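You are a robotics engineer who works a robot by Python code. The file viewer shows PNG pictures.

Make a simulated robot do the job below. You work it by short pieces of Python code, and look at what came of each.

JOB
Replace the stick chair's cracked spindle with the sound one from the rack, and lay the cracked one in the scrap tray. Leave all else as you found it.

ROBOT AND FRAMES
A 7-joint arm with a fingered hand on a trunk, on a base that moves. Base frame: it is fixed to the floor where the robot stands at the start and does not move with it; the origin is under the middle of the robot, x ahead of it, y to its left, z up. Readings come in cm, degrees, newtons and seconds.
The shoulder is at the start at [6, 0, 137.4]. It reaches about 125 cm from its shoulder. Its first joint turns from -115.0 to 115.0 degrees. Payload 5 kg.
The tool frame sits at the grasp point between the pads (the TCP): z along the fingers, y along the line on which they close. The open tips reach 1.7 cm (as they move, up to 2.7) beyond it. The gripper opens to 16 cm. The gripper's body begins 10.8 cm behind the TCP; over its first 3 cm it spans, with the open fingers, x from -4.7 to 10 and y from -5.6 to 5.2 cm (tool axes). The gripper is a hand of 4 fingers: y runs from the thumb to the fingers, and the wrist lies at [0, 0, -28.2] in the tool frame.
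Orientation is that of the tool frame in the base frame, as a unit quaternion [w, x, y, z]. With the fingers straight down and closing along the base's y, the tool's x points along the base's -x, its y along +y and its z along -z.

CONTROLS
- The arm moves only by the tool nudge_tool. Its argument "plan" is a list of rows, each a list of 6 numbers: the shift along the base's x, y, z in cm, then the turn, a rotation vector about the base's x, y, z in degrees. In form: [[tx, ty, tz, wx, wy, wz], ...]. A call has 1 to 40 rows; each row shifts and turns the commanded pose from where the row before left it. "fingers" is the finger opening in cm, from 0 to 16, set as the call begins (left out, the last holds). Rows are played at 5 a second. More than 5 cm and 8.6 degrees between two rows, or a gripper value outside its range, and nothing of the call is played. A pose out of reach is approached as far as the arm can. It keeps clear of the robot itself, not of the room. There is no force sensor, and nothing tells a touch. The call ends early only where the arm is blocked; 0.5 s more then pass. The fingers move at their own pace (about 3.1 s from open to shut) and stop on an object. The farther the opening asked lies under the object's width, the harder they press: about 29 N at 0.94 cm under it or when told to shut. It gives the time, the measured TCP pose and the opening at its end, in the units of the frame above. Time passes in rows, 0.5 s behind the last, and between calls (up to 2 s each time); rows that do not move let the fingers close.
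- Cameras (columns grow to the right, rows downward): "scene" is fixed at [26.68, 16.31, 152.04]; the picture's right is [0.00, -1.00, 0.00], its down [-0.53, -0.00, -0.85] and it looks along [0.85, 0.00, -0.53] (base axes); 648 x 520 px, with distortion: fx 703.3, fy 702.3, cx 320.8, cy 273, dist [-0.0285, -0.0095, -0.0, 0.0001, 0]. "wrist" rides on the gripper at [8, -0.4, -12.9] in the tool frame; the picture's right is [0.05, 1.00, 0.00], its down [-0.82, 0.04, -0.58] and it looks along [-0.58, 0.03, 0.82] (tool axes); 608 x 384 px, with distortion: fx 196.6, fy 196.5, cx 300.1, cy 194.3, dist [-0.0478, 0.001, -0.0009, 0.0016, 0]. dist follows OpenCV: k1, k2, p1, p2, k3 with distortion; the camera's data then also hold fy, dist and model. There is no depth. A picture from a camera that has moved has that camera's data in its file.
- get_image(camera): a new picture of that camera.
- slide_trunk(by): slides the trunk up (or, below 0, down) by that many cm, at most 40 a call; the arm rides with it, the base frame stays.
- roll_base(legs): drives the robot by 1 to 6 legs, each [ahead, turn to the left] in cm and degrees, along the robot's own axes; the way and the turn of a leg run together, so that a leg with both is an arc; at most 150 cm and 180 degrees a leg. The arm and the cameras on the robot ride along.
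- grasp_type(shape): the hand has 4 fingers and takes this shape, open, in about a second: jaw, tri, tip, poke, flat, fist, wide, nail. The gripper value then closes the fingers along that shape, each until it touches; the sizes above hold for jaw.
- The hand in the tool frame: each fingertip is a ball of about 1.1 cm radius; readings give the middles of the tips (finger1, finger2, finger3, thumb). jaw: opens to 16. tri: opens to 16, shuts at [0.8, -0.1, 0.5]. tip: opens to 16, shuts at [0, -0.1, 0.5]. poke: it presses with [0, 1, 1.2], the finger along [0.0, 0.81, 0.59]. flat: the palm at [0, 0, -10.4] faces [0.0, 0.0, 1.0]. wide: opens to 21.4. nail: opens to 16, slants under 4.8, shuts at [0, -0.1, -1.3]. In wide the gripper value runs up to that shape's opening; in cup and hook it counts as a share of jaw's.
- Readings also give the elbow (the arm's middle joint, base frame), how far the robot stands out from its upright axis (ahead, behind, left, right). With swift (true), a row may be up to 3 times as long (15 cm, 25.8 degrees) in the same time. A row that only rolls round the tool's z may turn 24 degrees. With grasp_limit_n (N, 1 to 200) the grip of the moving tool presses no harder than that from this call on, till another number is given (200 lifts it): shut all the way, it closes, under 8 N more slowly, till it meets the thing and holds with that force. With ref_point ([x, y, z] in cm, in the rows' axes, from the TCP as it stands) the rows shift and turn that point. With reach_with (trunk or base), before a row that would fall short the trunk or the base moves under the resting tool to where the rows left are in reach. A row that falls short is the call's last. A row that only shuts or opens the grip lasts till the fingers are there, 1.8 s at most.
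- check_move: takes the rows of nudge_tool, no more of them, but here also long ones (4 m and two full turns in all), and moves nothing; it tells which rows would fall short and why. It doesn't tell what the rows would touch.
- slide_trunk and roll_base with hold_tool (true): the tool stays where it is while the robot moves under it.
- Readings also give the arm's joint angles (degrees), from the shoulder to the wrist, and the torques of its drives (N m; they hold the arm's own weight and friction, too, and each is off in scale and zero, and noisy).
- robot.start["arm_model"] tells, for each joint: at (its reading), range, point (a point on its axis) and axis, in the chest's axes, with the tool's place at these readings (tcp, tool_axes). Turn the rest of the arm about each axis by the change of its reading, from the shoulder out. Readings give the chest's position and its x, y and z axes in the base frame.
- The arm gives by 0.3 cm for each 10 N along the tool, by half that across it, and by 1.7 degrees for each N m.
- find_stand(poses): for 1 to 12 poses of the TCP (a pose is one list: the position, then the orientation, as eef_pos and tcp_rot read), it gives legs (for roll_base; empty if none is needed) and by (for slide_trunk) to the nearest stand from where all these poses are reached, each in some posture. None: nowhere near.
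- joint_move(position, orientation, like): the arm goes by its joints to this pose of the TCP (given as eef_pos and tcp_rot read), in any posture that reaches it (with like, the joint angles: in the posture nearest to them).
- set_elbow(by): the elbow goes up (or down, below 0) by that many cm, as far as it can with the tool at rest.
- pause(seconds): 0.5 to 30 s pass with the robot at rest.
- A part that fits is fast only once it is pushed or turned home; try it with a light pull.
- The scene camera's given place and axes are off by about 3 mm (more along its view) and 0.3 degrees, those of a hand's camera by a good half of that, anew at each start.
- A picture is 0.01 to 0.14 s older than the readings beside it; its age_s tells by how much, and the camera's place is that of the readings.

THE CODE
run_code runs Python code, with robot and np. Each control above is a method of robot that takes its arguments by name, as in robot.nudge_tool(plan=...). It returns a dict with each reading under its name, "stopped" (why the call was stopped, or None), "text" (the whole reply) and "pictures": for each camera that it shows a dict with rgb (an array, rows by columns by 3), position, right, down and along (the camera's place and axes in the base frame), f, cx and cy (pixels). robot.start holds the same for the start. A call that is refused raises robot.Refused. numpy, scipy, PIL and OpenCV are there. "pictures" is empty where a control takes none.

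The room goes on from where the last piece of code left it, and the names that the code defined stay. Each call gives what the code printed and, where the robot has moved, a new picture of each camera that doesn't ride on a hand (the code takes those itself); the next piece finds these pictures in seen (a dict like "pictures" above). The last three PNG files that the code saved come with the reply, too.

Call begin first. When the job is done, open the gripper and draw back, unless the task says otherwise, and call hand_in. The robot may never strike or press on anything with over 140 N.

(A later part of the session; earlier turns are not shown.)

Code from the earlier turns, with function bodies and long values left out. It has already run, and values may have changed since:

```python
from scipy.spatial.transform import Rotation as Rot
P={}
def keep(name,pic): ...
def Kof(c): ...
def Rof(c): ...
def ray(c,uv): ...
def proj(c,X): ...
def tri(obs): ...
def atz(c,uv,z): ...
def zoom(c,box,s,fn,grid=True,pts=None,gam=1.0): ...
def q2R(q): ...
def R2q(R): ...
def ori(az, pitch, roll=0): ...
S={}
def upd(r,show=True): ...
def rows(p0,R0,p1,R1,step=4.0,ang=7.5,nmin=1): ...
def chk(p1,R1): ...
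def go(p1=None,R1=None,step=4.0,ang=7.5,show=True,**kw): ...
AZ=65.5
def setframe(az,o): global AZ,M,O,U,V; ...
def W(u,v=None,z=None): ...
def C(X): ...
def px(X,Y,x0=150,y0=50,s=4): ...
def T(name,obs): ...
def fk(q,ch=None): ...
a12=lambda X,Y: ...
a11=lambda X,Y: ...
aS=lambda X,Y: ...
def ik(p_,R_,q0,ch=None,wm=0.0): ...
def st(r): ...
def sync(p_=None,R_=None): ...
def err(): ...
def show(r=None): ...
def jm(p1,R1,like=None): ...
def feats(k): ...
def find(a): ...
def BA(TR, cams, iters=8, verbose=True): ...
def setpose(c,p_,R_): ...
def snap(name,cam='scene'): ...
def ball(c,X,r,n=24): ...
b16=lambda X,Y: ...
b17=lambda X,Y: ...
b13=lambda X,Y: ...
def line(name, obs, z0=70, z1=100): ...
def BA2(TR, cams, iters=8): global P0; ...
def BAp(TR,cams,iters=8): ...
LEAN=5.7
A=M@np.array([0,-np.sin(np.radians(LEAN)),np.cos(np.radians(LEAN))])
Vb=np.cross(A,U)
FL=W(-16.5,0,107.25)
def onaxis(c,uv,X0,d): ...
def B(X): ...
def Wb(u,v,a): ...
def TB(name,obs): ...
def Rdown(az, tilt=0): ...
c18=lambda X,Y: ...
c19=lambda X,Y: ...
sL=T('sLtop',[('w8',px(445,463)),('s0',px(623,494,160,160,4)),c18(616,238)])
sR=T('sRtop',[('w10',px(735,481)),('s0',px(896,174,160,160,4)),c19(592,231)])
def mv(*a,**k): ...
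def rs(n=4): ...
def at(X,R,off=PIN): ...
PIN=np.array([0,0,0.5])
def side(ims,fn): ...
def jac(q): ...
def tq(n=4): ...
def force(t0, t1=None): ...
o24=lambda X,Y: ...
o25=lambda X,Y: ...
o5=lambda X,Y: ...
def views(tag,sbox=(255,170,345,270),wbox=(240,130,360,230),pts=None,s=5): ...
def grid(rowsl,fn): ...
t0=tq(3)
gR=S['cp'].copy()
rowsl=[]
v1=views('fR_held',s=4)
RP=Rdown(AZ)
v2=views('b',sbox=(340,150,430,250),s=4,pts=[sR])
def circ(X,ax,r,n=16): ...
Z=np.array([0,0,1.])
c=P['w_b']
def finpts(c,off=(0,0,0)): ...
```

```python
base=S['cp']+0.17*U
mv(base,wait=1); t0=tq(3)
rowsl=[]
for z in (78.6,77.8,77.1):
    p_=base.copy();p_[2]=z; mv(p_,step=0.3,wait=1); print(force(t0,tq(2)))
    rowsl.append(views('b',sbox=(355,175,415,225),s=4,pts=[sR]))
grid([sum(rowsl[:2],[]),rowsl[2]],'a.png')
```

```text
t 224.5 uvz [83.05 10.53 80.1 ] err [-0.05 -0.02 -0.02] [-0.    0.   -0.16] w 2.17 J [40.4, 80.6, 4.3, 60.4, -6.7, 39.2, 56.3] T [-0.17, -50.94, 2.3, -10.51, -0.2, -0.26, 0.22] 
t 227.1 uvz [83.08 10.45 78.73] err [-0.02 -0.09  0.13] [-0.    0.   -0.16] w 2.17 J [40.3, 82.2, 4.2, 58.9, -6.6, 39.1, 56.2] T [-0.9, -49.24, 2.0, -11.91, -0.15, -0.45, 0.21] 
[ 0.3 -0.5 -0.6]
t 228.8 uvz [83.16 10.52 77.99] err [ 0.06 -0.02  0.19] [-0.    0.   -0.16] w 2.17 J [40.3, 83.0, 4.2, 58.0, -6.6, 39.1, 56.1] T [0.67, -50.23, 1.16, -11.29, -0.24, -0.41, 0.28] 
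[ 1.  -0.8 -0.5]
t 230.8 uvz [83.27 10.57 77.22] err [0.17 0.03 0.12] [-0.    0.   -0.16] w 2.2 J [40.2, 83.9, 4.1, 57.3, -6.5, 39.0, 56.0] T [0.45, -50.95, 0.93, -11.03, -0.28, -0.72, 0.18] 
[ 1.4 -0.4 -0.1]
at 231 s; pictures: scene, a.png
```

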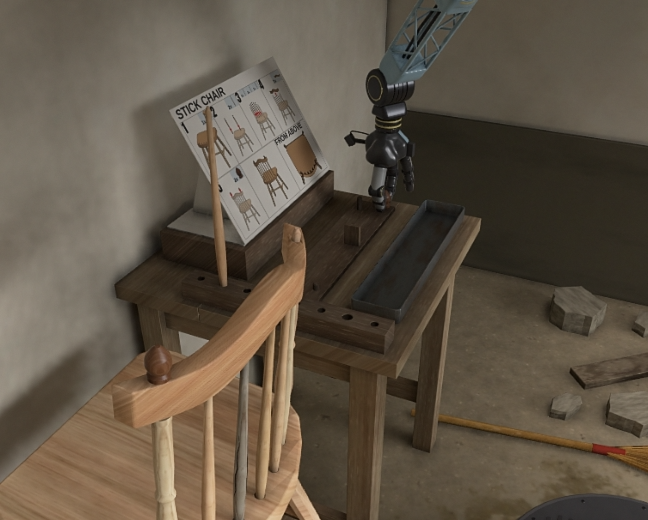

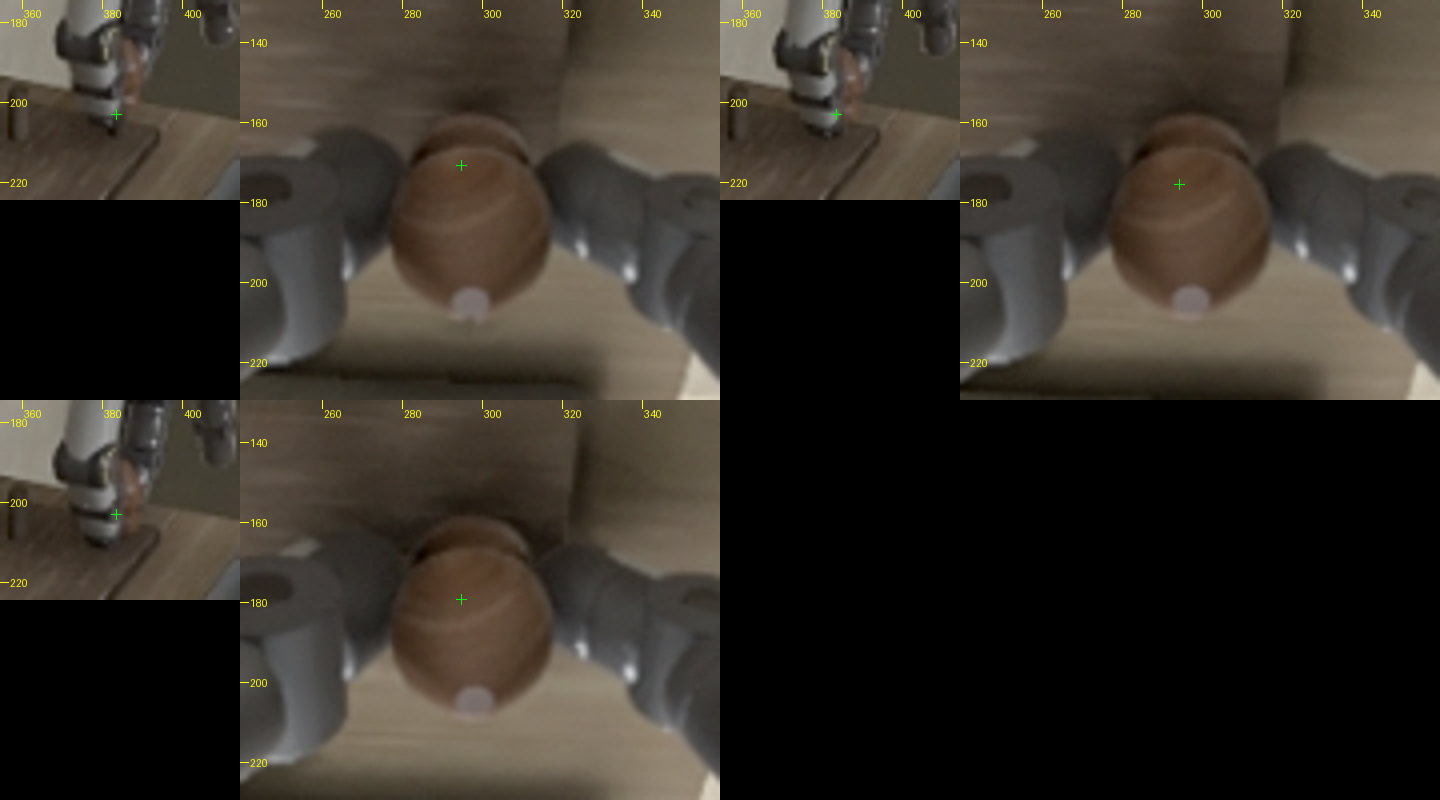

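```python
p_=S['cp']-0.1*U; p_[2]=76.85; mv(p_,wait=1)
mv(fingers=5,wait=6)
v1=views('b',sbox=(355,175,415,225),s=5)
mv(S['cp']+[0,0,6],step=1.5,wait=1)
v2=views('fR_on',sbox=(355,175,415,225),wbox=(240,110,360,210),s=5)
grid([v1,v2],'a.png')
mv(W(66,2,98)); mv(W(40,-4,118)); 
RL=Rdown(AZ+57,LEAN)
mv(W(10,-2,120),RL)
for h in (9,7,5,3.5): mv(at(FL+h*A,RL),RL,wait=1)
rs(4)
mv(at(FL+2*A,RL),RL,wait=2)
c=snap('w27','wrist'); zoom(c,(200,100,400,260),6,'b.png',gam=0.7,pts=[FL]+circ(FL-2.05*A,A,1.44))
```

```text
t 231.9 uvz [83.07 10.48 77.  ] err [ 0.07 -0.07  0.15] [ 0.06  0.1  -0.16] w 2.2 J [40.2, 83.9, 4.1, 57.3, -6.5, 38.9, 56.1] T [-1.32, -48.97, 1.48, -10.2, -0.34, -0.51, 0.18] 
t 234.6 uvz [83.05 10.49 77.01] err [ 0.04 -0.06  0.16] [0.06 0.1  0.  ] w 4.93 J [40.3, 84.0, 4.2, 57.2, -6.4, 39.0, 55.9] T [0.44, -48.34, 0.82, -11.06, -0.34, -0.37, 0.15] 
t 235.9 uvz [83.01 10.51 82.86] err [ 0.   -0.04  0.01] [ 0.06  0.1  -0.16] w 5.09 J [40.2, 77.7, 3.8, 63.0, -5.9, 39.4, 55.9] T [0.44, -50.3, 2.18, -11.77, -0.18, -0.26, 0.1] 
t 237.7 uvz [65.78  1.83 97.61] err [-0.22 -0.17 -0.39] [ 0.13 -0.22  0.  ] w 5.11 J [33.2, 51.3, 3.2, 103.1, -6.0, 25.4, 65.0] T [-0.56, -41.53, 1.89, -8.62, 0.06, -0.39, 0.38] 
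t 240.0 uvz [ 40.17  -4.   118.18] err [0.17 0.   0.18] [-0.06 -0.1  -0.16] w 5.11 J [12.5, 21.6, 4.3, 125.1, -3.0, 33.4, 84.9] T [-0.48, -28.75, 1.1, -12.07, -0.28, -0.3, 0.22] 
t 242.2 uvz [  9.95  -1.95 119.9 ] err [-0.05  0.05 -0.1 ] [ 0.03 -0.17 -0.37] w 5.11 J [-9.0, 24.0, 18.0, 119.2, -17.9, 34.0, 73.8] T [-0.68, -28.46, 3.45, -12.3, -0.29, -0.55, 0.26] 
t 244.3 uvz [-16.41  -0.71 116.82] err [0.03 0.15 0.11] [ 0.03 -0.31  0.14] w 5.11 J [-31.3, 40.3, 16.7, 94.3, -21.4, 44.6, 92.6] T [0.15, -40.33, 4.02, -13.78, -0.19, -0.35, 0.28] 
t 245.1 uvz [-16.52  -0.61 114.9 ] err [-0.08  0.05  0.18] [-0.08 -0.18  0.04] w 5.11 J [-31.8, 41.7, 16.1, 94.5, -21.8, 43.0, 93.0] T [-0.45, -40.53, 3.79, -12.39, -0.53, -0.46, 0.28] 
t 245.9 uvz [-16.53  -0.57 112.77] err [-0.08 -0.11  0.04] [-0.08 -0.18  0.04] w 5.11 J [-32.3, 43.4, 15.3, 94.5, -22.2, 41.2, 93.4] T [0.53, -39.66, 2.83, -11.27, -0.48, -0.42, 0.19] 
t 246.7 uvz [-16.41  -0.52 111.29] err [ 0.03 -0.2   0.05] [-0.08 -0.18  0.14] w 5.11 J [-32.7, 44.4, 14.7, 94.5, -22.5, 40.1, 93.6] T [-0.04, -42.12, 4.53, -12.24, -0.42, -0.54, 0.3] 
rs [-0.02 -0.03  0.09] [-0.05 -0.21  0.09]
t 247.6 uvz [-16.48  -0.24 109.66] err [-0.04 -0.08 -0.09] [-0.08 -0.18  0.14] w 5.11 J [-32.9, 45.8, 14.1, 94.3, -22.8, 38.9, 93.7] T [0.46, -40.88, 3.96, -11.75, -0.32, -0.36, 0.18]
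at 248 s; pictures: scene, a.png, b.png
```

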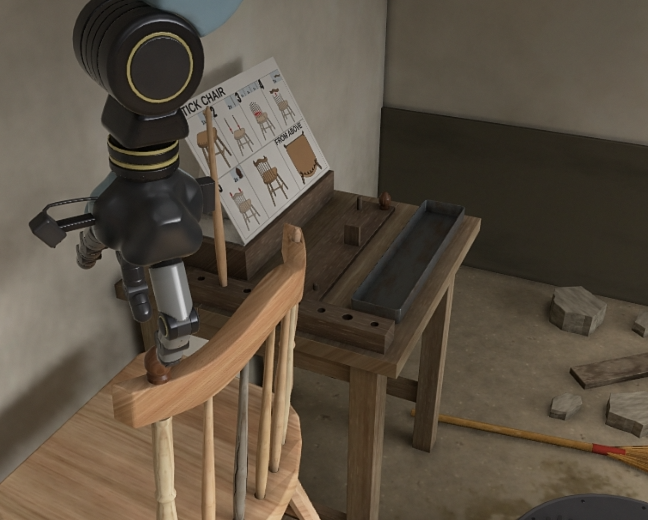

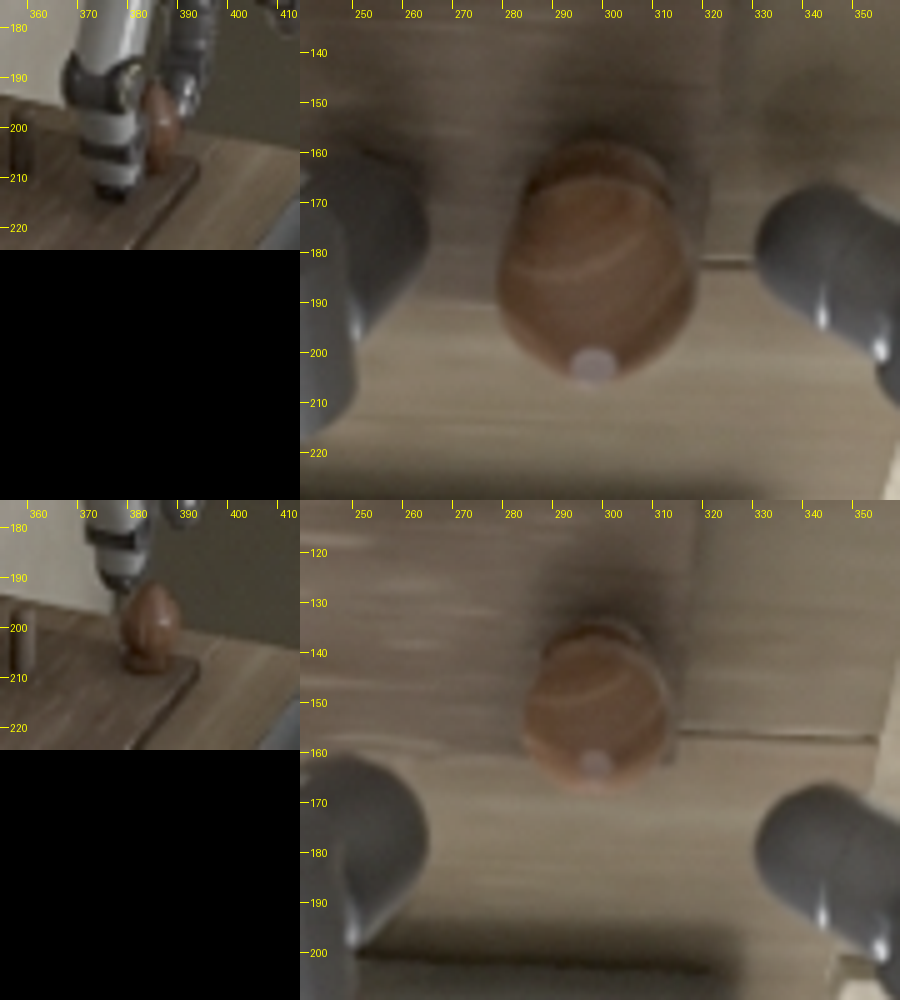

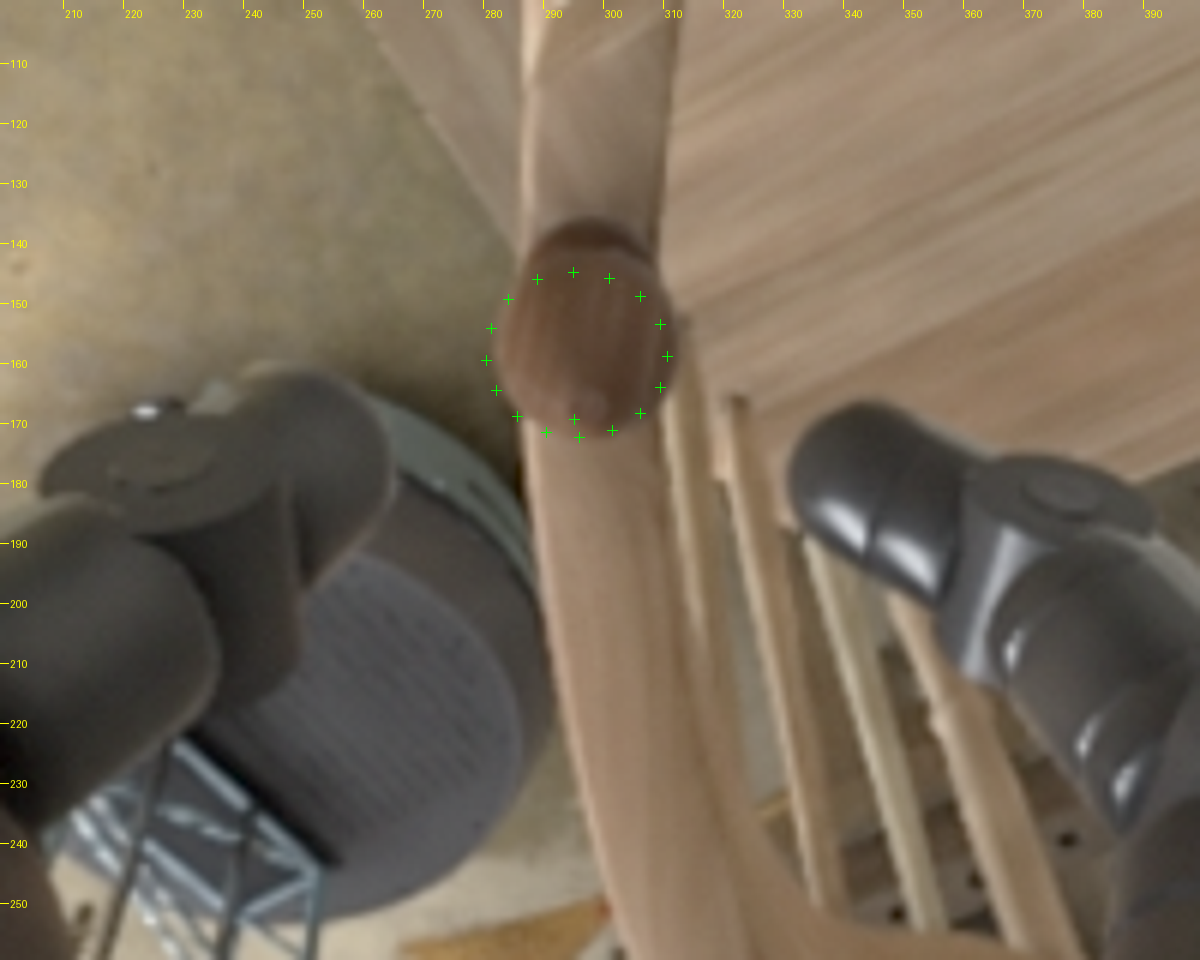

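```python
mv(at(FL-3.25*A,RL),RL,step=1.2,wait=2)
v=views('fL0',sbox=(115,310,205,410),wbox=(265,140,335,215),s=7)
grid([v+[zoom('w_fR_held',(265,140,335,215),7,None,gam=0.7)]],'a.png')
```

```text
t 249.0 uvz [-16.51   0.33 104.46] err [-0.07 -0.03 -0.06] [-0.08 -0.18  0.14] w 5.11 J [-33.4, 50.5, 13.2, 93.1, -24.7, 35.5, 95.2] T [0.05, -43.52, 2.64, -11.01, -0.44, -0.47, 0.18]
at 249 s; pictures: scene, a.png
```

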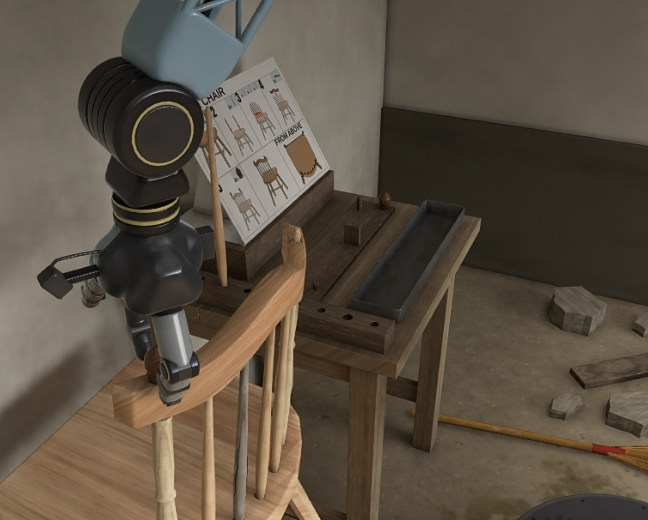

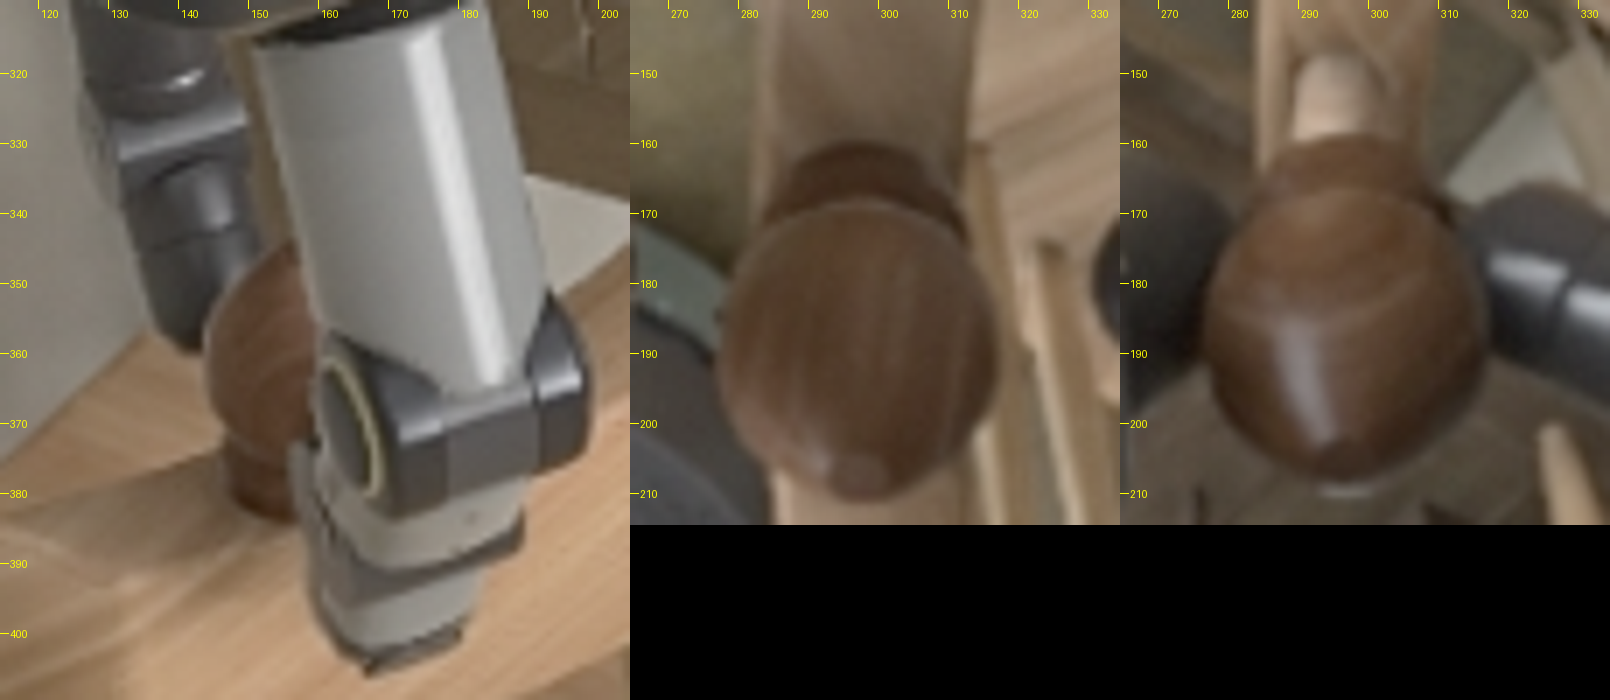

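```python
mv(S['cp']-0.1*RL[:,0],wait=1)
mv(fingers=0,grasp_limit_n=10,wait=12); print(S['r']['fingertips'])
t0=tq(3); gL=S['cp'].copy()
rowsl=[views('a',sbox=(115,300,205,400),s=4)]
for d in (0.5,1.2,2.6):
    mv(gL+d*A,step=0.15,wait=1); print(force(t0,tq(2)))
    rowsl.append(views('fL_held',sbox=(115,300,205,400),s=4))
    if S['r']['width']<2.0: break
grid([sum(rowsl[:2],[]),sum(rowsl[2:],[])] if len(rowsl)>2 else [sum(rowsl,[])],'a.png')
```

```text
t 249.5 uvz [-16.37   0.32 104.4 ] err [-0.    0.01 -0.12] [ 0.15 -0.19  0.04] w 5.11 J [-33.4, 50.5, 13.1, 93.3, -24.8, 35.3, 95.2] T [0.29, -42.96, 3.1, -10.63, -0.3, -0.54, 0.15] 
t 253.7 uvz [-16.37   0.34 104.38] err [-0.01  0.03 -0.14] [ 0.15 -0.19  0.04] w 2.3 J [-33.4, 50.5, 13.1, 93.3, -24.8, 35.3, 95.2] T [-0.41, -42.74, 4.32, -10.6, -0.14, -0.36, 0.2] 
[[3.0, 9.64, 0.43], [0.02, 1.93, 0.65], [-2.96, 9.83, 0.27], [-0.02, -2.52, 0.46]]
t 255.9 uvz [-16.35   0.25 104.53] err [ 0.02 -0.   -0.48] [-0.07 -0.07  0.15] w 2.2 J [-33.5, 50.2, 13.1, 93.6, -24.7, 35.3, 95.2] T [-1.1, -46.98, 5.42, -11.77, -0.25, -0.42, 0.38] 
[-0.2 -1.3  6.2]
t 257.8 uvz [-16.42   0.18 105.43] err [-0.06 -0.   -0.28] [ 0.04 -0.19  0.14] w 2.2 J [-33.3, 49.5, 13.3, 93.5, -24.3, 36.0, 94.9] T [-0.32, -42.52, 4.46, -11.98, -0.33, -0.28, 0.18] 
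[-0.3 -0.1 -0.3]
t 260.7 uvz [-16.58   0.01 107.01] err [-0.22 -0.03 -0.09] [ 0.04 -0.19  0.14] w 2.2 J [-33.2, 48.2, 13.6, 93.8, -23.8, 37.0, 94.5] T [0.58, -42.56, 3.77, -10.79, -0.42, -0.16, 0.21] 
[ 0.2  0.3 -0.7]
at 261 s; pictures: scene, a.png
```

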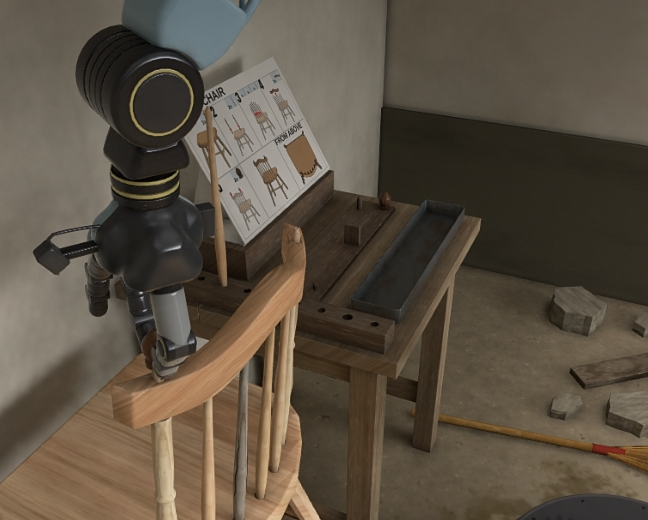

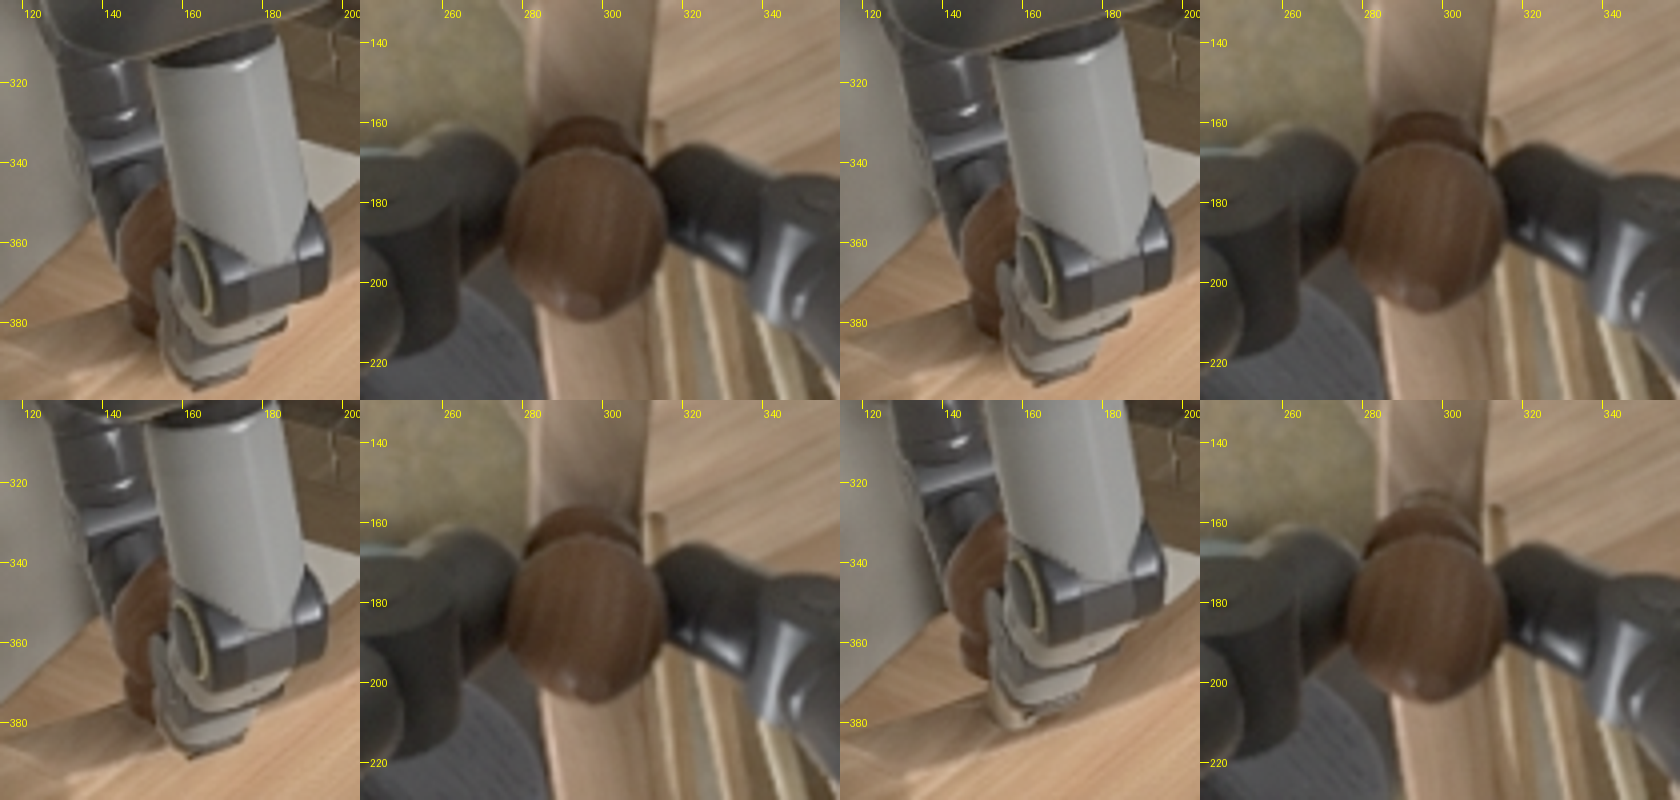

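```python
mv(gL+4*A,step=0.5,wait=5); v1=views('fL_held2',sbox=(115,280,205,380),s=4)
mv(gL+7*A,step=1)
assert S['r']['width']>2.0
mv(W(-10,7,113),step=2.5)
mv(W(20,7,113),step=2.5); assert S['r']['width']>2.0
mv(W(42,2,106),RP,step=2.5,ang=6); assert S['r']['width']>2.0
mv(W(44,6,92),RP,step=2.5)
for h in (9,7,6,5): mv(at(sL+[0,0,h],RP),RP,wait=1)
rs(4)
mv(at(sL+[0,0,3.6],RP),RP,wait=2)
v2=views('b',sbox=(280,220,370,320),s=4,pts=[sL])
grid([v1,v2],'a.png')
print([ (P[k]['tR'].T@(P[k]['position']-P[k]['tp'])).round(2) for k in P if k[0]=='w' and 'tp' in P[k]])
```

```text
t 263.0 uvz [-16.47  -0.14 108.23] err [-0.1  -0.04 -0.27] [ 0.04 -0.08  0.15] w 2.2 J [-33.1, 47.1, 13.9, 94.1, -23.4, 37.8, 94.2] T [-1.13, -41.8, 3.8, -11.32, -0.36, -0.36, 0.09] 
t 264.2 uvz [-16.56  -0.26 111.41] err [-0.2   0.13 -0.07] [ 0.03 -0.19  0.04] w 2.2 J [-32.0, 44.6, 15.6, 94.4, -23.4, 40.4, 94.2] T [1.15, -40.35, 3.67, -11.0, -0.19, -0.21, 0.24] 
t 265.5 uvz [-10.1    7.13 112.82] err [-0.1   0.13 -0.18] [-0.28  0.2  -0.35] w 2.2 J [-24.0, 45.0, 16.2, 91.4, -21.7, 42.2, 85.0] T [-0.85, -42.4, 3.55, -12.91, -0.49, -0.54, 0.34] 
t 268.5 uvz [ 19.83   7.07 112.97] err [-0.17  0.07 -0.03] [ 0.06  0.18 -0.35] w 2.2 J [1.7, 34.7, 17.0, 112.5, -22.0, 30.1, 64.7] T [-0.23, -34.62, 2.46, -10.96, -0.3, -0.62, 0.2] 
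t 270.9 uvz [ 41.91   2.08 105.83] err [-0.09  0.08 -0.17] [-0.12 -0.19 -0.16] w 2.2 J [13.3, 38.5, 4.5, 116.8, -6.8, 25.1, 87.4] T [0.47, -35.11, 0.73, -7.87, -0.17, -0.45, 0.15] 
t 272.7 uvz [43.99  6.26 91.81] err [-0.01  0.26 -0.19] [-0.    0.   -0.16] w 2.2 J [13.9, 55.3, 3.7, 106.5, -9.5, 18.5, 88.0] T [-0.86, -40.83, 0.58, -5.86, -0.05, -0.47, 0.48] 
t 273.7 uvz [43.92 10.61 85.69] err [-0.12  0.24 -0.41] [-0.03  0.16 -0.16] w 2.2 J [12.8, 63.8, 3.4, 96.4, -8.5, 20.1, 87.5] T [-0.82, -44.56, 1.34, -7.03, -0.21, -0.45, 0.21] 
t 274.5 uvz [43.86 10.48 83.82] err [-0.18  0.11 -0.28] [-0.03  0.16 -0.16] w 2.2 J [12.7, 65.7, 3.1, 95.4, -8.3, 19.1, 87.3] T [-1.03, -45.07, 1.5, -7.82, -0.38, -0.36, 0.49] 
t 275.1 uvz [43.86 10.48 82.97] err [-0.18  0.11 -0.13] [-0.03  0.16 -0.16] w 2.2 J [12.5, 66.7, 3.0, 94.8, -8.2, 18.7, 87.3] T [0.59, -44.8, 1.02, -6.09, -0.26, -0.34, 0.07] 
t 275.8 uvz [43.98 10.5  81.89] err [-0.06  0.13 -0.21] [ 0.06  0.1  -0.16] w 2.2 J [12.5, 67.7, 2.9, 94.1, -8.1, 18.4, 87.2] T [-1.12, -44.28, 0.94, -6.13, -0.2, -0.21, 0.3] 
rs [-0.14  0.15 -0.26] [-0.01  0.14 -0.16]
t 276.6 uvz [44.04 10.43 80.91] err [-0.01  0.06  0.21] [ 0.06  0.1  -0.16] w 2.2 J [12.6, 68.7, 2.7, 93.7, -8.1, 17.8, 86.9] T [1.08, -44.71, 2.49, -6.4, -0.3, -0.44, 0.16] 
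[array([  8.02,  -0.27, -12.86]), array([  8.16,  -0.37, -12.9 ]), array([  8.14,  -0.23, -12.64]), array([  7.99,  -0.38, -12.94]), array([  8.02,  -0.37, -12.93]), array([  8.01,  -0.26, -12.78]), array([  8.01,  -0.25, -12.78]), array([  8.06,  -0.19, -12.69]), array([  7.94,  -0.25, -12.79]), array([  8.16,  -0.25, -12.8 ]), array([  7.95,  -0.27, -12.94]), array([  8.07,   0.07, -12.82]), array([  7.95,  -0.33, -12.84]), array([  8.23,  -0.02, -12.77]), array([  8.06,  -0.15, -12.75]), array([  8.07,  -0.11, -12.7 ]), array([  8.09,  -0.06, -12.89])]
at 277 s; pictures: scene, a.png
```

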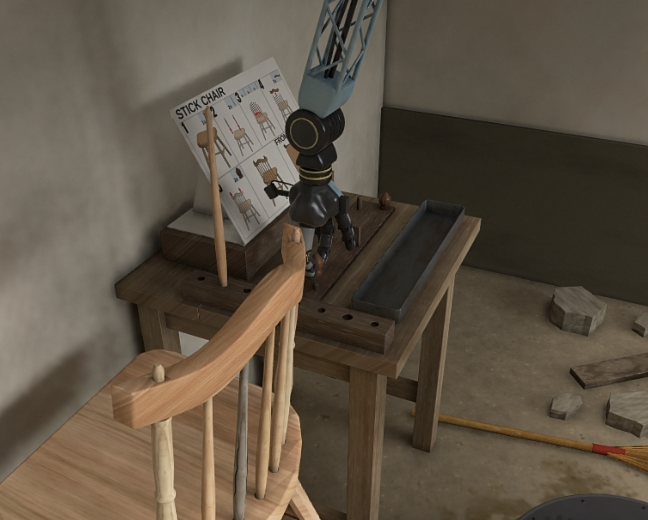

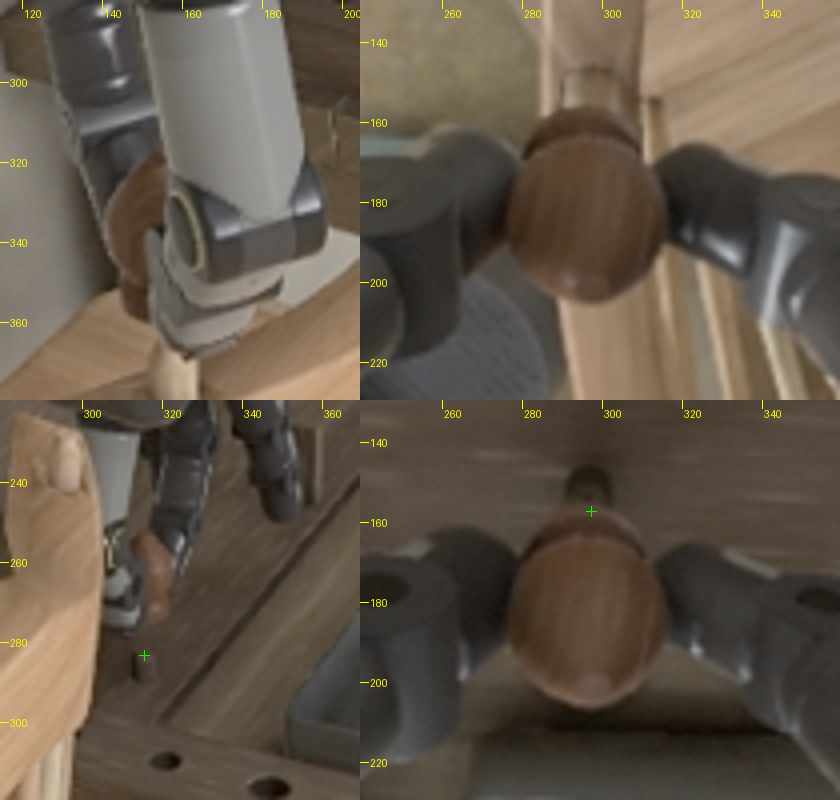

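```python
ks=[k for k in P if k[0]=='w' and 'tp' in P[k]]
MT=np.mean([P[k]['tR'].T@(P[k]['position']-P[k]['tp']) for k in ks],0)
MR=Rot.from_matrix([P[k]['tR'].T@Rof(P[k]).T for k in ks]).mean().as_matrix()
print(MT,MR)
def toolcam(c):
    # the same picture, with the camera placed in the tool frame
    if isinstance(c,str): c=P[c]
    d=dict(c); setpose(d,MT,MR); return d
def fin_tool(x,y,zt):
    tip=np.array([x,y,zt]); return [tip-0.1*Z]+circ(tip+2.05*Z,Z,1.46,20)+circ(tip+4.35*Z,Z,1.22,20)
c=toolcam('w_b'); zb=S['cp'][2]-75.05+0.08
side([zoom(c,(265,135,335,215),10,None,gam=0.55,pts=fin_tool(0,-0.15,-2.35)+circ(np.array([0,-0.15,zb]),Z,0.52,12)),zoom(toolcam('w_fR_held'),(265,135,335,215),10,None,gam=0.6,pts=fin_tool(0,-0.1,-2.75))],'a.png')
```

```text
[  8.06  -0.22 -12.81] [[ 0.05 -0.81 -0.58]
 [ 1.    0.04  0.03]
 [-0.   -0.58  0.81]]
at 277 s; pictures: a.png
```

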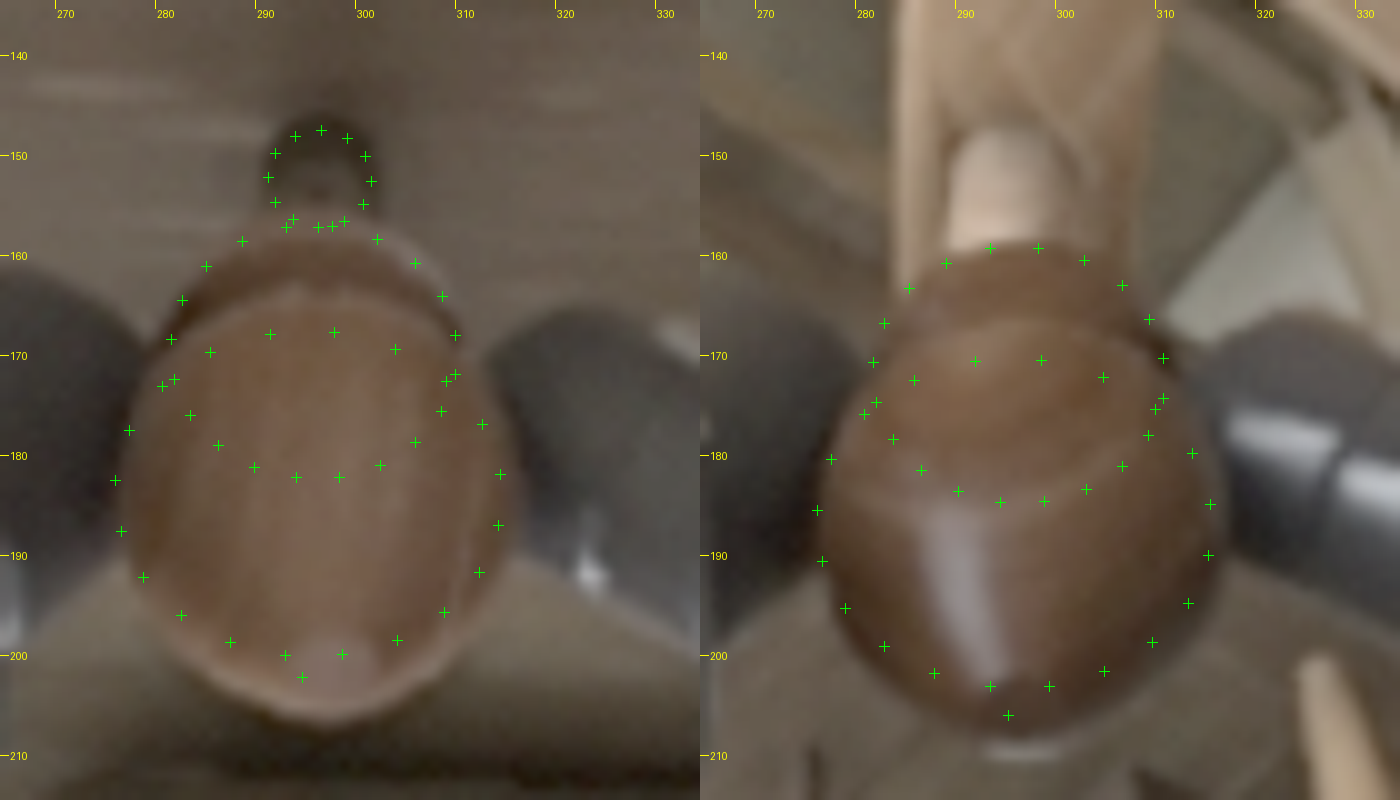

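```python
base=S['cp']+0.12*V
mv(base,wait=1); t0=tq(3)
rowsl=[]
for z in (78.9,78.1,77.45):
    p_=base.copy();p_[2]=z; mv(p_,step=0.3,wait=1); print(force(t0,tq(2)))
    rowsl.append(views('b',sbox=(290,240,350,310),s=4,pts=[sL]))
grid([sum(rowsl[:2],[]),rowsl[2]],'a.png')
```

```text
t 277.0 uvz [44.06 10.47 80.89] err [ 0.02 -0.02  0.19] [-0.03  0.16 -0.16] w 2.2 J [12.5, 68.8, 2.7, 93.5, -8.0, 17.9, 87.0] T [-0.32, -43.53, 1.25, -7.42, -0.31, -0.48, 0.25] 
t 279.7 uvz [44.13 10.41 79.18] err [ 0.08 -0.08  0.28] [-0.03  0.16 -0.16] w 2.2 J [12.4, 70.6, 2.5, 92.4, -7.9, 17.2, 86.8] T [0.34, -44.21, 1.03, -8.06, -0.2, -0.29, 0.15] 
[-0.1 -0.1  0.5]
t 281.2 uvz [44.13 10.35 78.26] err [ 0.09 -0.14  0.16] [-0.03  0.16 -0.16] w 2.21 J [12.3, 71.6, 2.4, 91.8, -7.7, 16.8, 86.7] T [-0.4, -45.04, 2.59, -5.91, -0.38, -0.46, 0.34] 
[-0.9  0.1  0.1]
t 282.6 uvz [44.22 10.33 77.53] err [ 0.17 -0.16  0.08] [-0.03  0.16 -0.16] w 2.21 J [12.3, 72.2, 2.4, 91.3, -7.7, 16.6, 86.6] T [0.44, -43.79, 0.86, -7.38, -0.16, -0.15, 0.29] 
[-0.1 -0.6 -0.4]
at 283 s; pictures: scene, a.png
```

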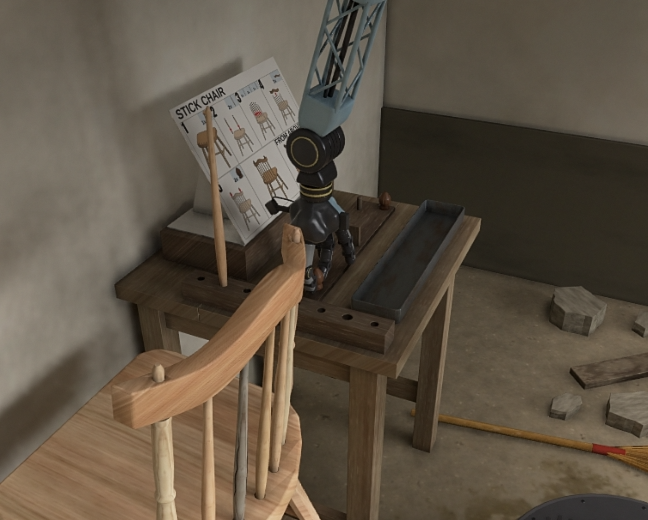

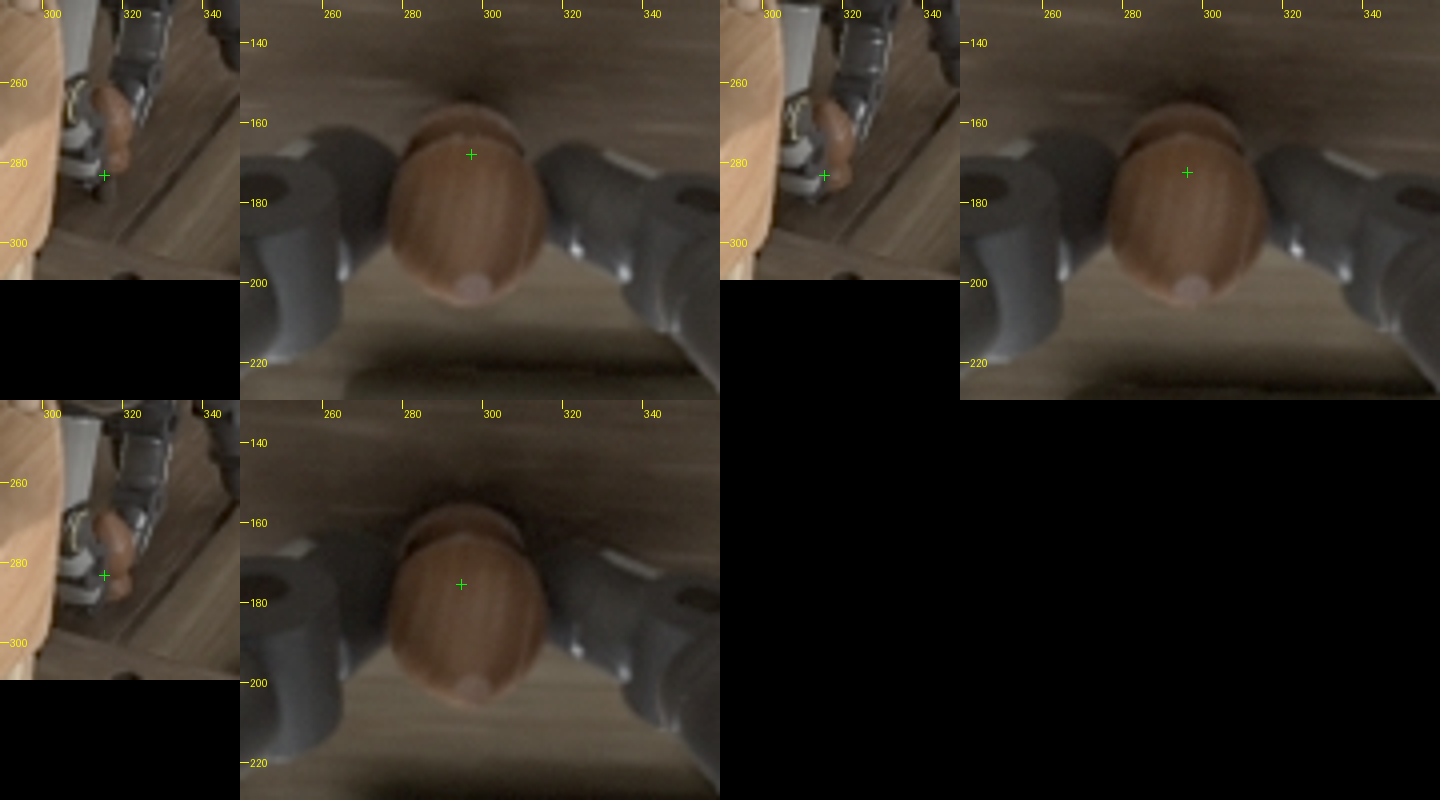

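```python
mv(fingers=5,wait=6)
mv(S['cp']+[0,0,6],step=1.5,wait=1)
v2=views('fL_on',sbox=(290,240,350,310),wbox=(240,110,360,210),s=5)
mv(W(46,2,100)); mv(W(35,-5,118)); snap('s_nofin')
grid([v2],'a.png')
def onvb(c,uv,vb):
    o,r=ray(c,uv); t=((Wb(0,vb,0)-o)@Vb)/(r@Vb); return B(o+t*r)
print('top back',onvb(*a12(625,283),-6.2),'top front',onvb(*a12(625,241),-3.7),'bot back',onvb(*a12(646,483),-6.2))
print('top back 13',onvb(*b13(1120,425),-6.2),onvb(*b13(1080,376),-3.7))
print('low bottom',onvb(*a11(880,505),-4.2),'low top',onvb(*a11(900,341),-1.2))
T('block top near L',[('w8',px(1012,465)),('w9',px(559,444)),('s0',px(797,265,160,160,4))])
T('block top far L',[('w8',px(996,388)),('w9',px(561,368)),('s0',px(737,260,160,160,4))])
T('block base near L',[('w8',px(955,528)),('w9',px(559,522)),('s0',px(797,343,160,160,4))])
zoom('s_nofin',(100,200,330,440),5,'b.png',pts=[Wb(-16.5,0,-4.55),Wb(-16.5,0,-2.5),Wb(16.5,0,-4.55),Wb(16.5,0,-2.5)])
```

```text
t 285.8 uvz [44.22 10.32 77.53] err [ 0.18 -0.17  0.08] [-0.03  0.16 -0.16] w 4.96 J [12.3, 72.2, 2.4, 91.3, -7.7, 16.6, 86.6] T [0.03, -44.14, 1.23, -8.05, -0.2, -0.34, 0.44] 
t 287.1 uvz [44.24 10.44 83.64] err [ 0.2  -0.05  0.19] [ 0.06  0.1  -0.16] w 4.93 J [12.4, 65.9, 2.5, 95.4, -6.7, 18.8, 85.8] T [1.27, -43.32, 1.97, -6.01, -0.34, -0.15, 0.16] 
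t 288.6 uvz [46.    1.55 99.79] err [-0.   -0.45 -0.21] [0.41 0.01 0.1 ] w 4.97 J [16.9, 44.9, 3.9, 115.5, -7.8, 19.6, 84.0] T [-1.72, -38.24, 1.49, -6.72, -0.27, -0.31, 0.18] 
t 290.3 uvz [ 34.99  -5.57 117.89] err [-0.01 -0.57 -0.11] [ 0.1  -0.06 -0.16] w 4.97 J [8.4, 20.3, 6.0, 128.0, -3.9, 31.8, 91.3] T [0.78, -25.66, 2.41, -9.69, -0.16, -0.19, 0.28] 
top back [-0.26 -6.2   0.43] top front [-0.5  -3.7   0.52] bot back [ 0.15 -6.2  -4.85]
top back 13 [-0.51 -6.2   0.5 ] [-0.64 -3.7   0.51]
low bottom [11.41 -4.2  -8.98] low top [11.9  -1.2  -4.12]
block top near L [62.99  9.02 80.37] [[1.4, -0.7], [-0.6, 0.2], [-0.0, 0.5]]
block top far L [63.02 12.4  80.01] [[-0.6, -0.7], [0.4, -0.1], [0.5, 0.2]]
block base near L [63.04  8.92 75.69] [[-0.1, 0.9], [0.0, -0.7], [-0.1, -0.1]]
at 290 s; pictures: scene, a.png, b.png
```

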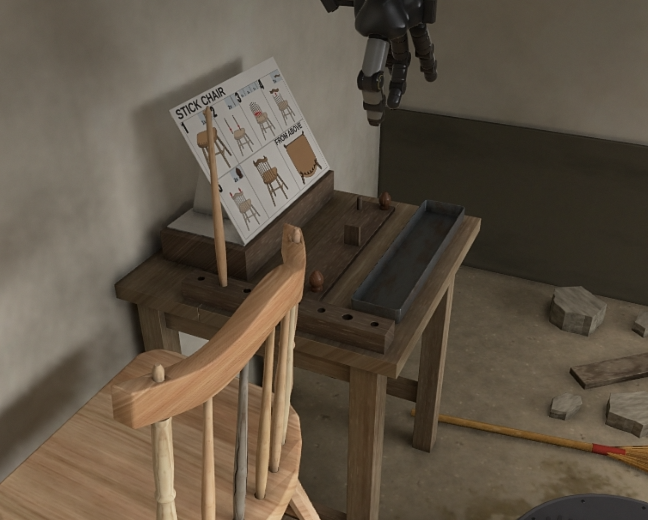

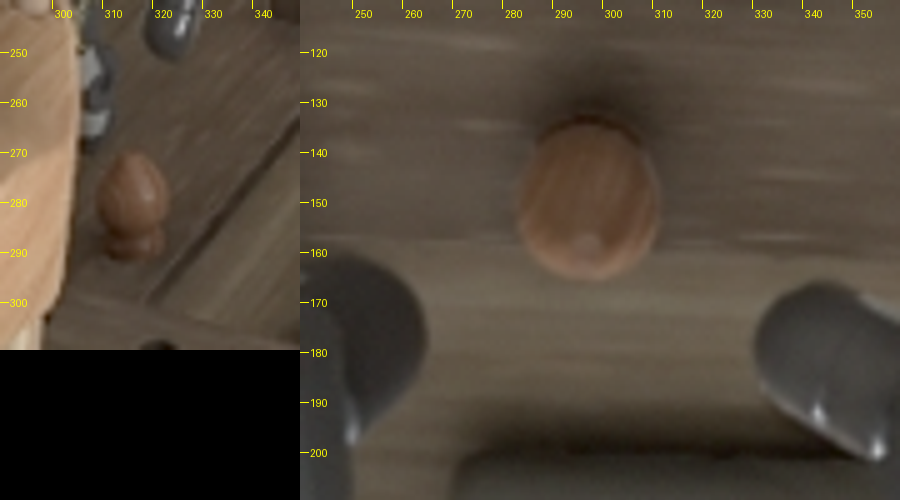

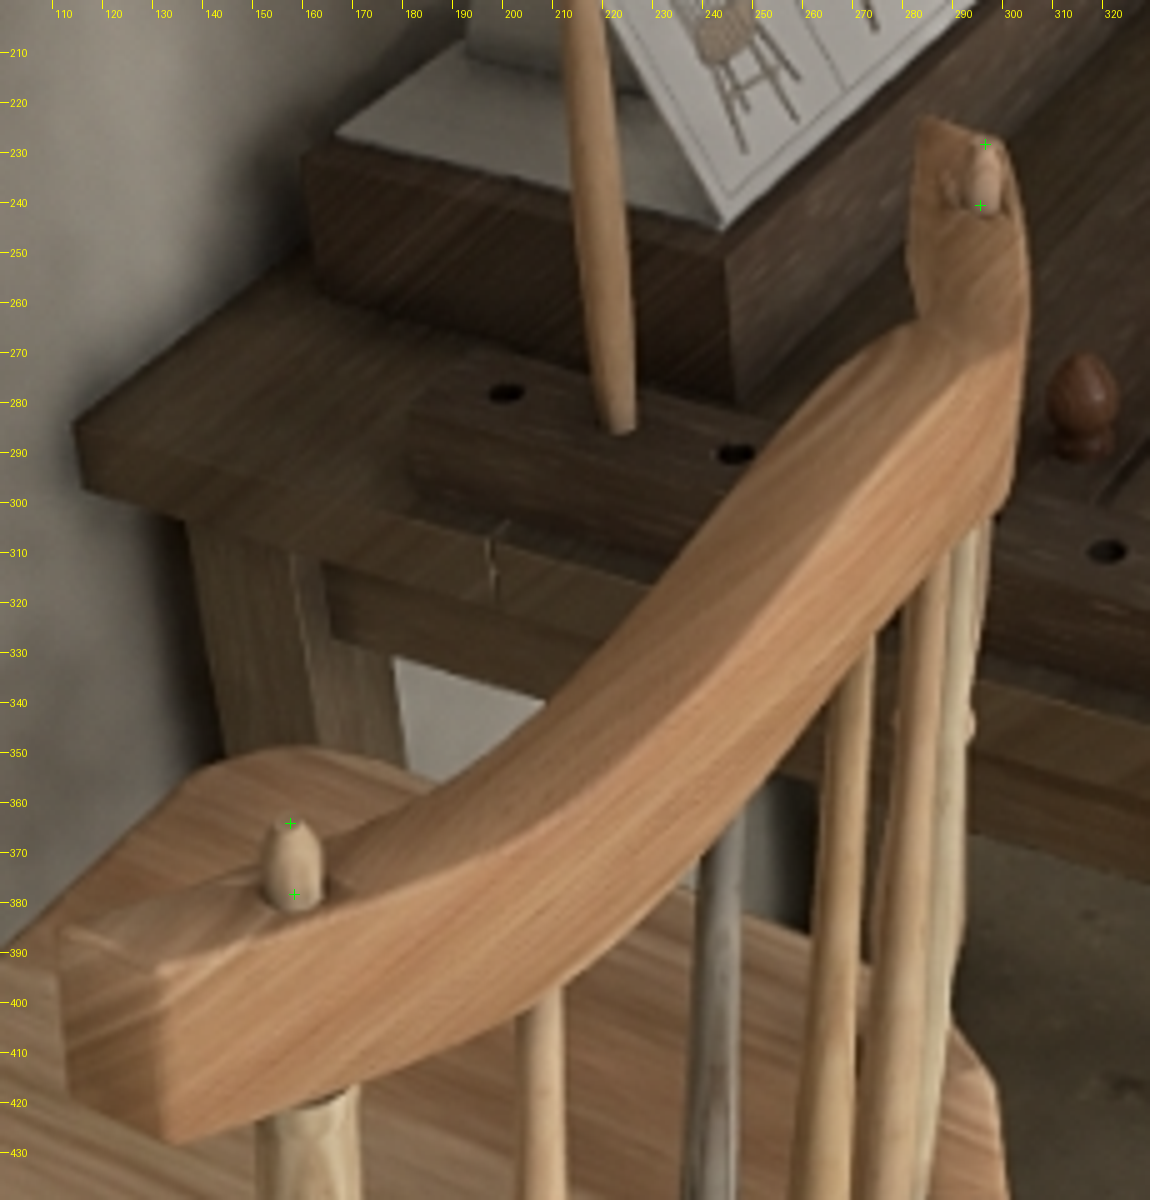

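```python
mv(W(20,-5,122),Rdown(AZ+45,LEAN))
upd(robot.grasp_type(shape='jaw'),False)
RC=Rdown(AZ+90,LEAN)
mv(W(8,-5,120),RC,fingers=5.5,grasp_limit_n=200,wait=8)
for h in (10,8,6,5): mv(at(Wb(0,-4.95,h),RC),RC,wait=1)
rs(4)
mv(at(Wb(0,-4.95,3.5),RC),RC,wait=2)
c=snap('w28','wrist'); zoom(c,(150,0,450,330),3.5,'a.png',gam=0.8,pts=[Wb(0,-6.2,0.5),Wb(0,-3.7,0.5),Wb(16.5,0,-2.5),Wb(16.5,0,-4.55)])
```

```text
t 292.4 uvz [ 20.07  -5.13 122.04] err [ 0.07 -0.13  0.04] [ 0.01  0.03 -0.11] w 4.97 J [2.3, 16.5, 18.9, 127.4, -13.1, 32.2, 72.3] T [0.14, -23.26, 1.97, -12.21, -0.51, -0.42, 0.33] 
t 296.4 uvz [  8.07  -5.29 120.07] err [ 0.07 -0.29  0.07] [-0.12 -0.29 -0.14] w 5.58 J [-3.2, 23.7, 28.5, 121.9, -25.2, 34.8, 50.5] T [-0.89, -27.89, 3.36, -10.83, -0.37, -0.55, 0.23] 
t 297.7 uvz [  0.05  -6.12 117.28] err [ 0.05 -0.25  0.06] [-0.12 -0.29 -0.14] w 5.58 J [-14.0, 29.1, 25.5, 117.4, -28.2, 34.8, 60.2] T [-0.29, -30.07, 4.85, -10.85, -0.19, -0.51, 0.2] 
t 298.5 uvz [  0.04  -5.76 115.25] err [ 0.04 -0.09  0.02] [-0.12 -0.29 -0.14] w 5.58 J [-15.0, 30.9, 24.0, 117.5, -29.6, 32.9, 61.2] T [-0.49, -31.45, 4.99, -10.37, -0.2, -0.14, 0.26] 
t 299.3 uvz [  0.07  -5.64 113.34] err [ 0.07 -0.17  0.1 ] [-0.14 -0.18 -0.13] w 5.58 J [-16.2, 32.7, 22.5, 117.5, -30.9, 31.1, 62.3] T [-1.06, -31.39, 4.75, -9.65, -0.35, -0.46, 0.23] 
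t 300.2 uvz [ -0.1   -5.52 112.29] err [-0.1  -0.15  0.05] [-0.14 -0.18 -0.13] w 5.58 J [-16.0, 33.6, 22.7, 117.6, -32.5, 30.4, 63.7] T [-0.53, -32.79, 3.3, -9.2, -0.14, -0.44, 0.07] 
rs [ 0.01 -0.17  0.06] [-0.13 -0.24 -0.13]
t 301.0 uvz [ -0.03  -5.04 110.7 ] err [-0.03  0.19 -0.05] [ 0.05  0.57 -0.2 ] w 5.58 J [-16.5, 35.1, 21.5, 117.6, -33.5, 28.2, 64.2] T [-1.54, -34.64, 3.34, -9.17, -0.17, -0.36, 0.19]
at 301 s; pictures: scene, a.png
```

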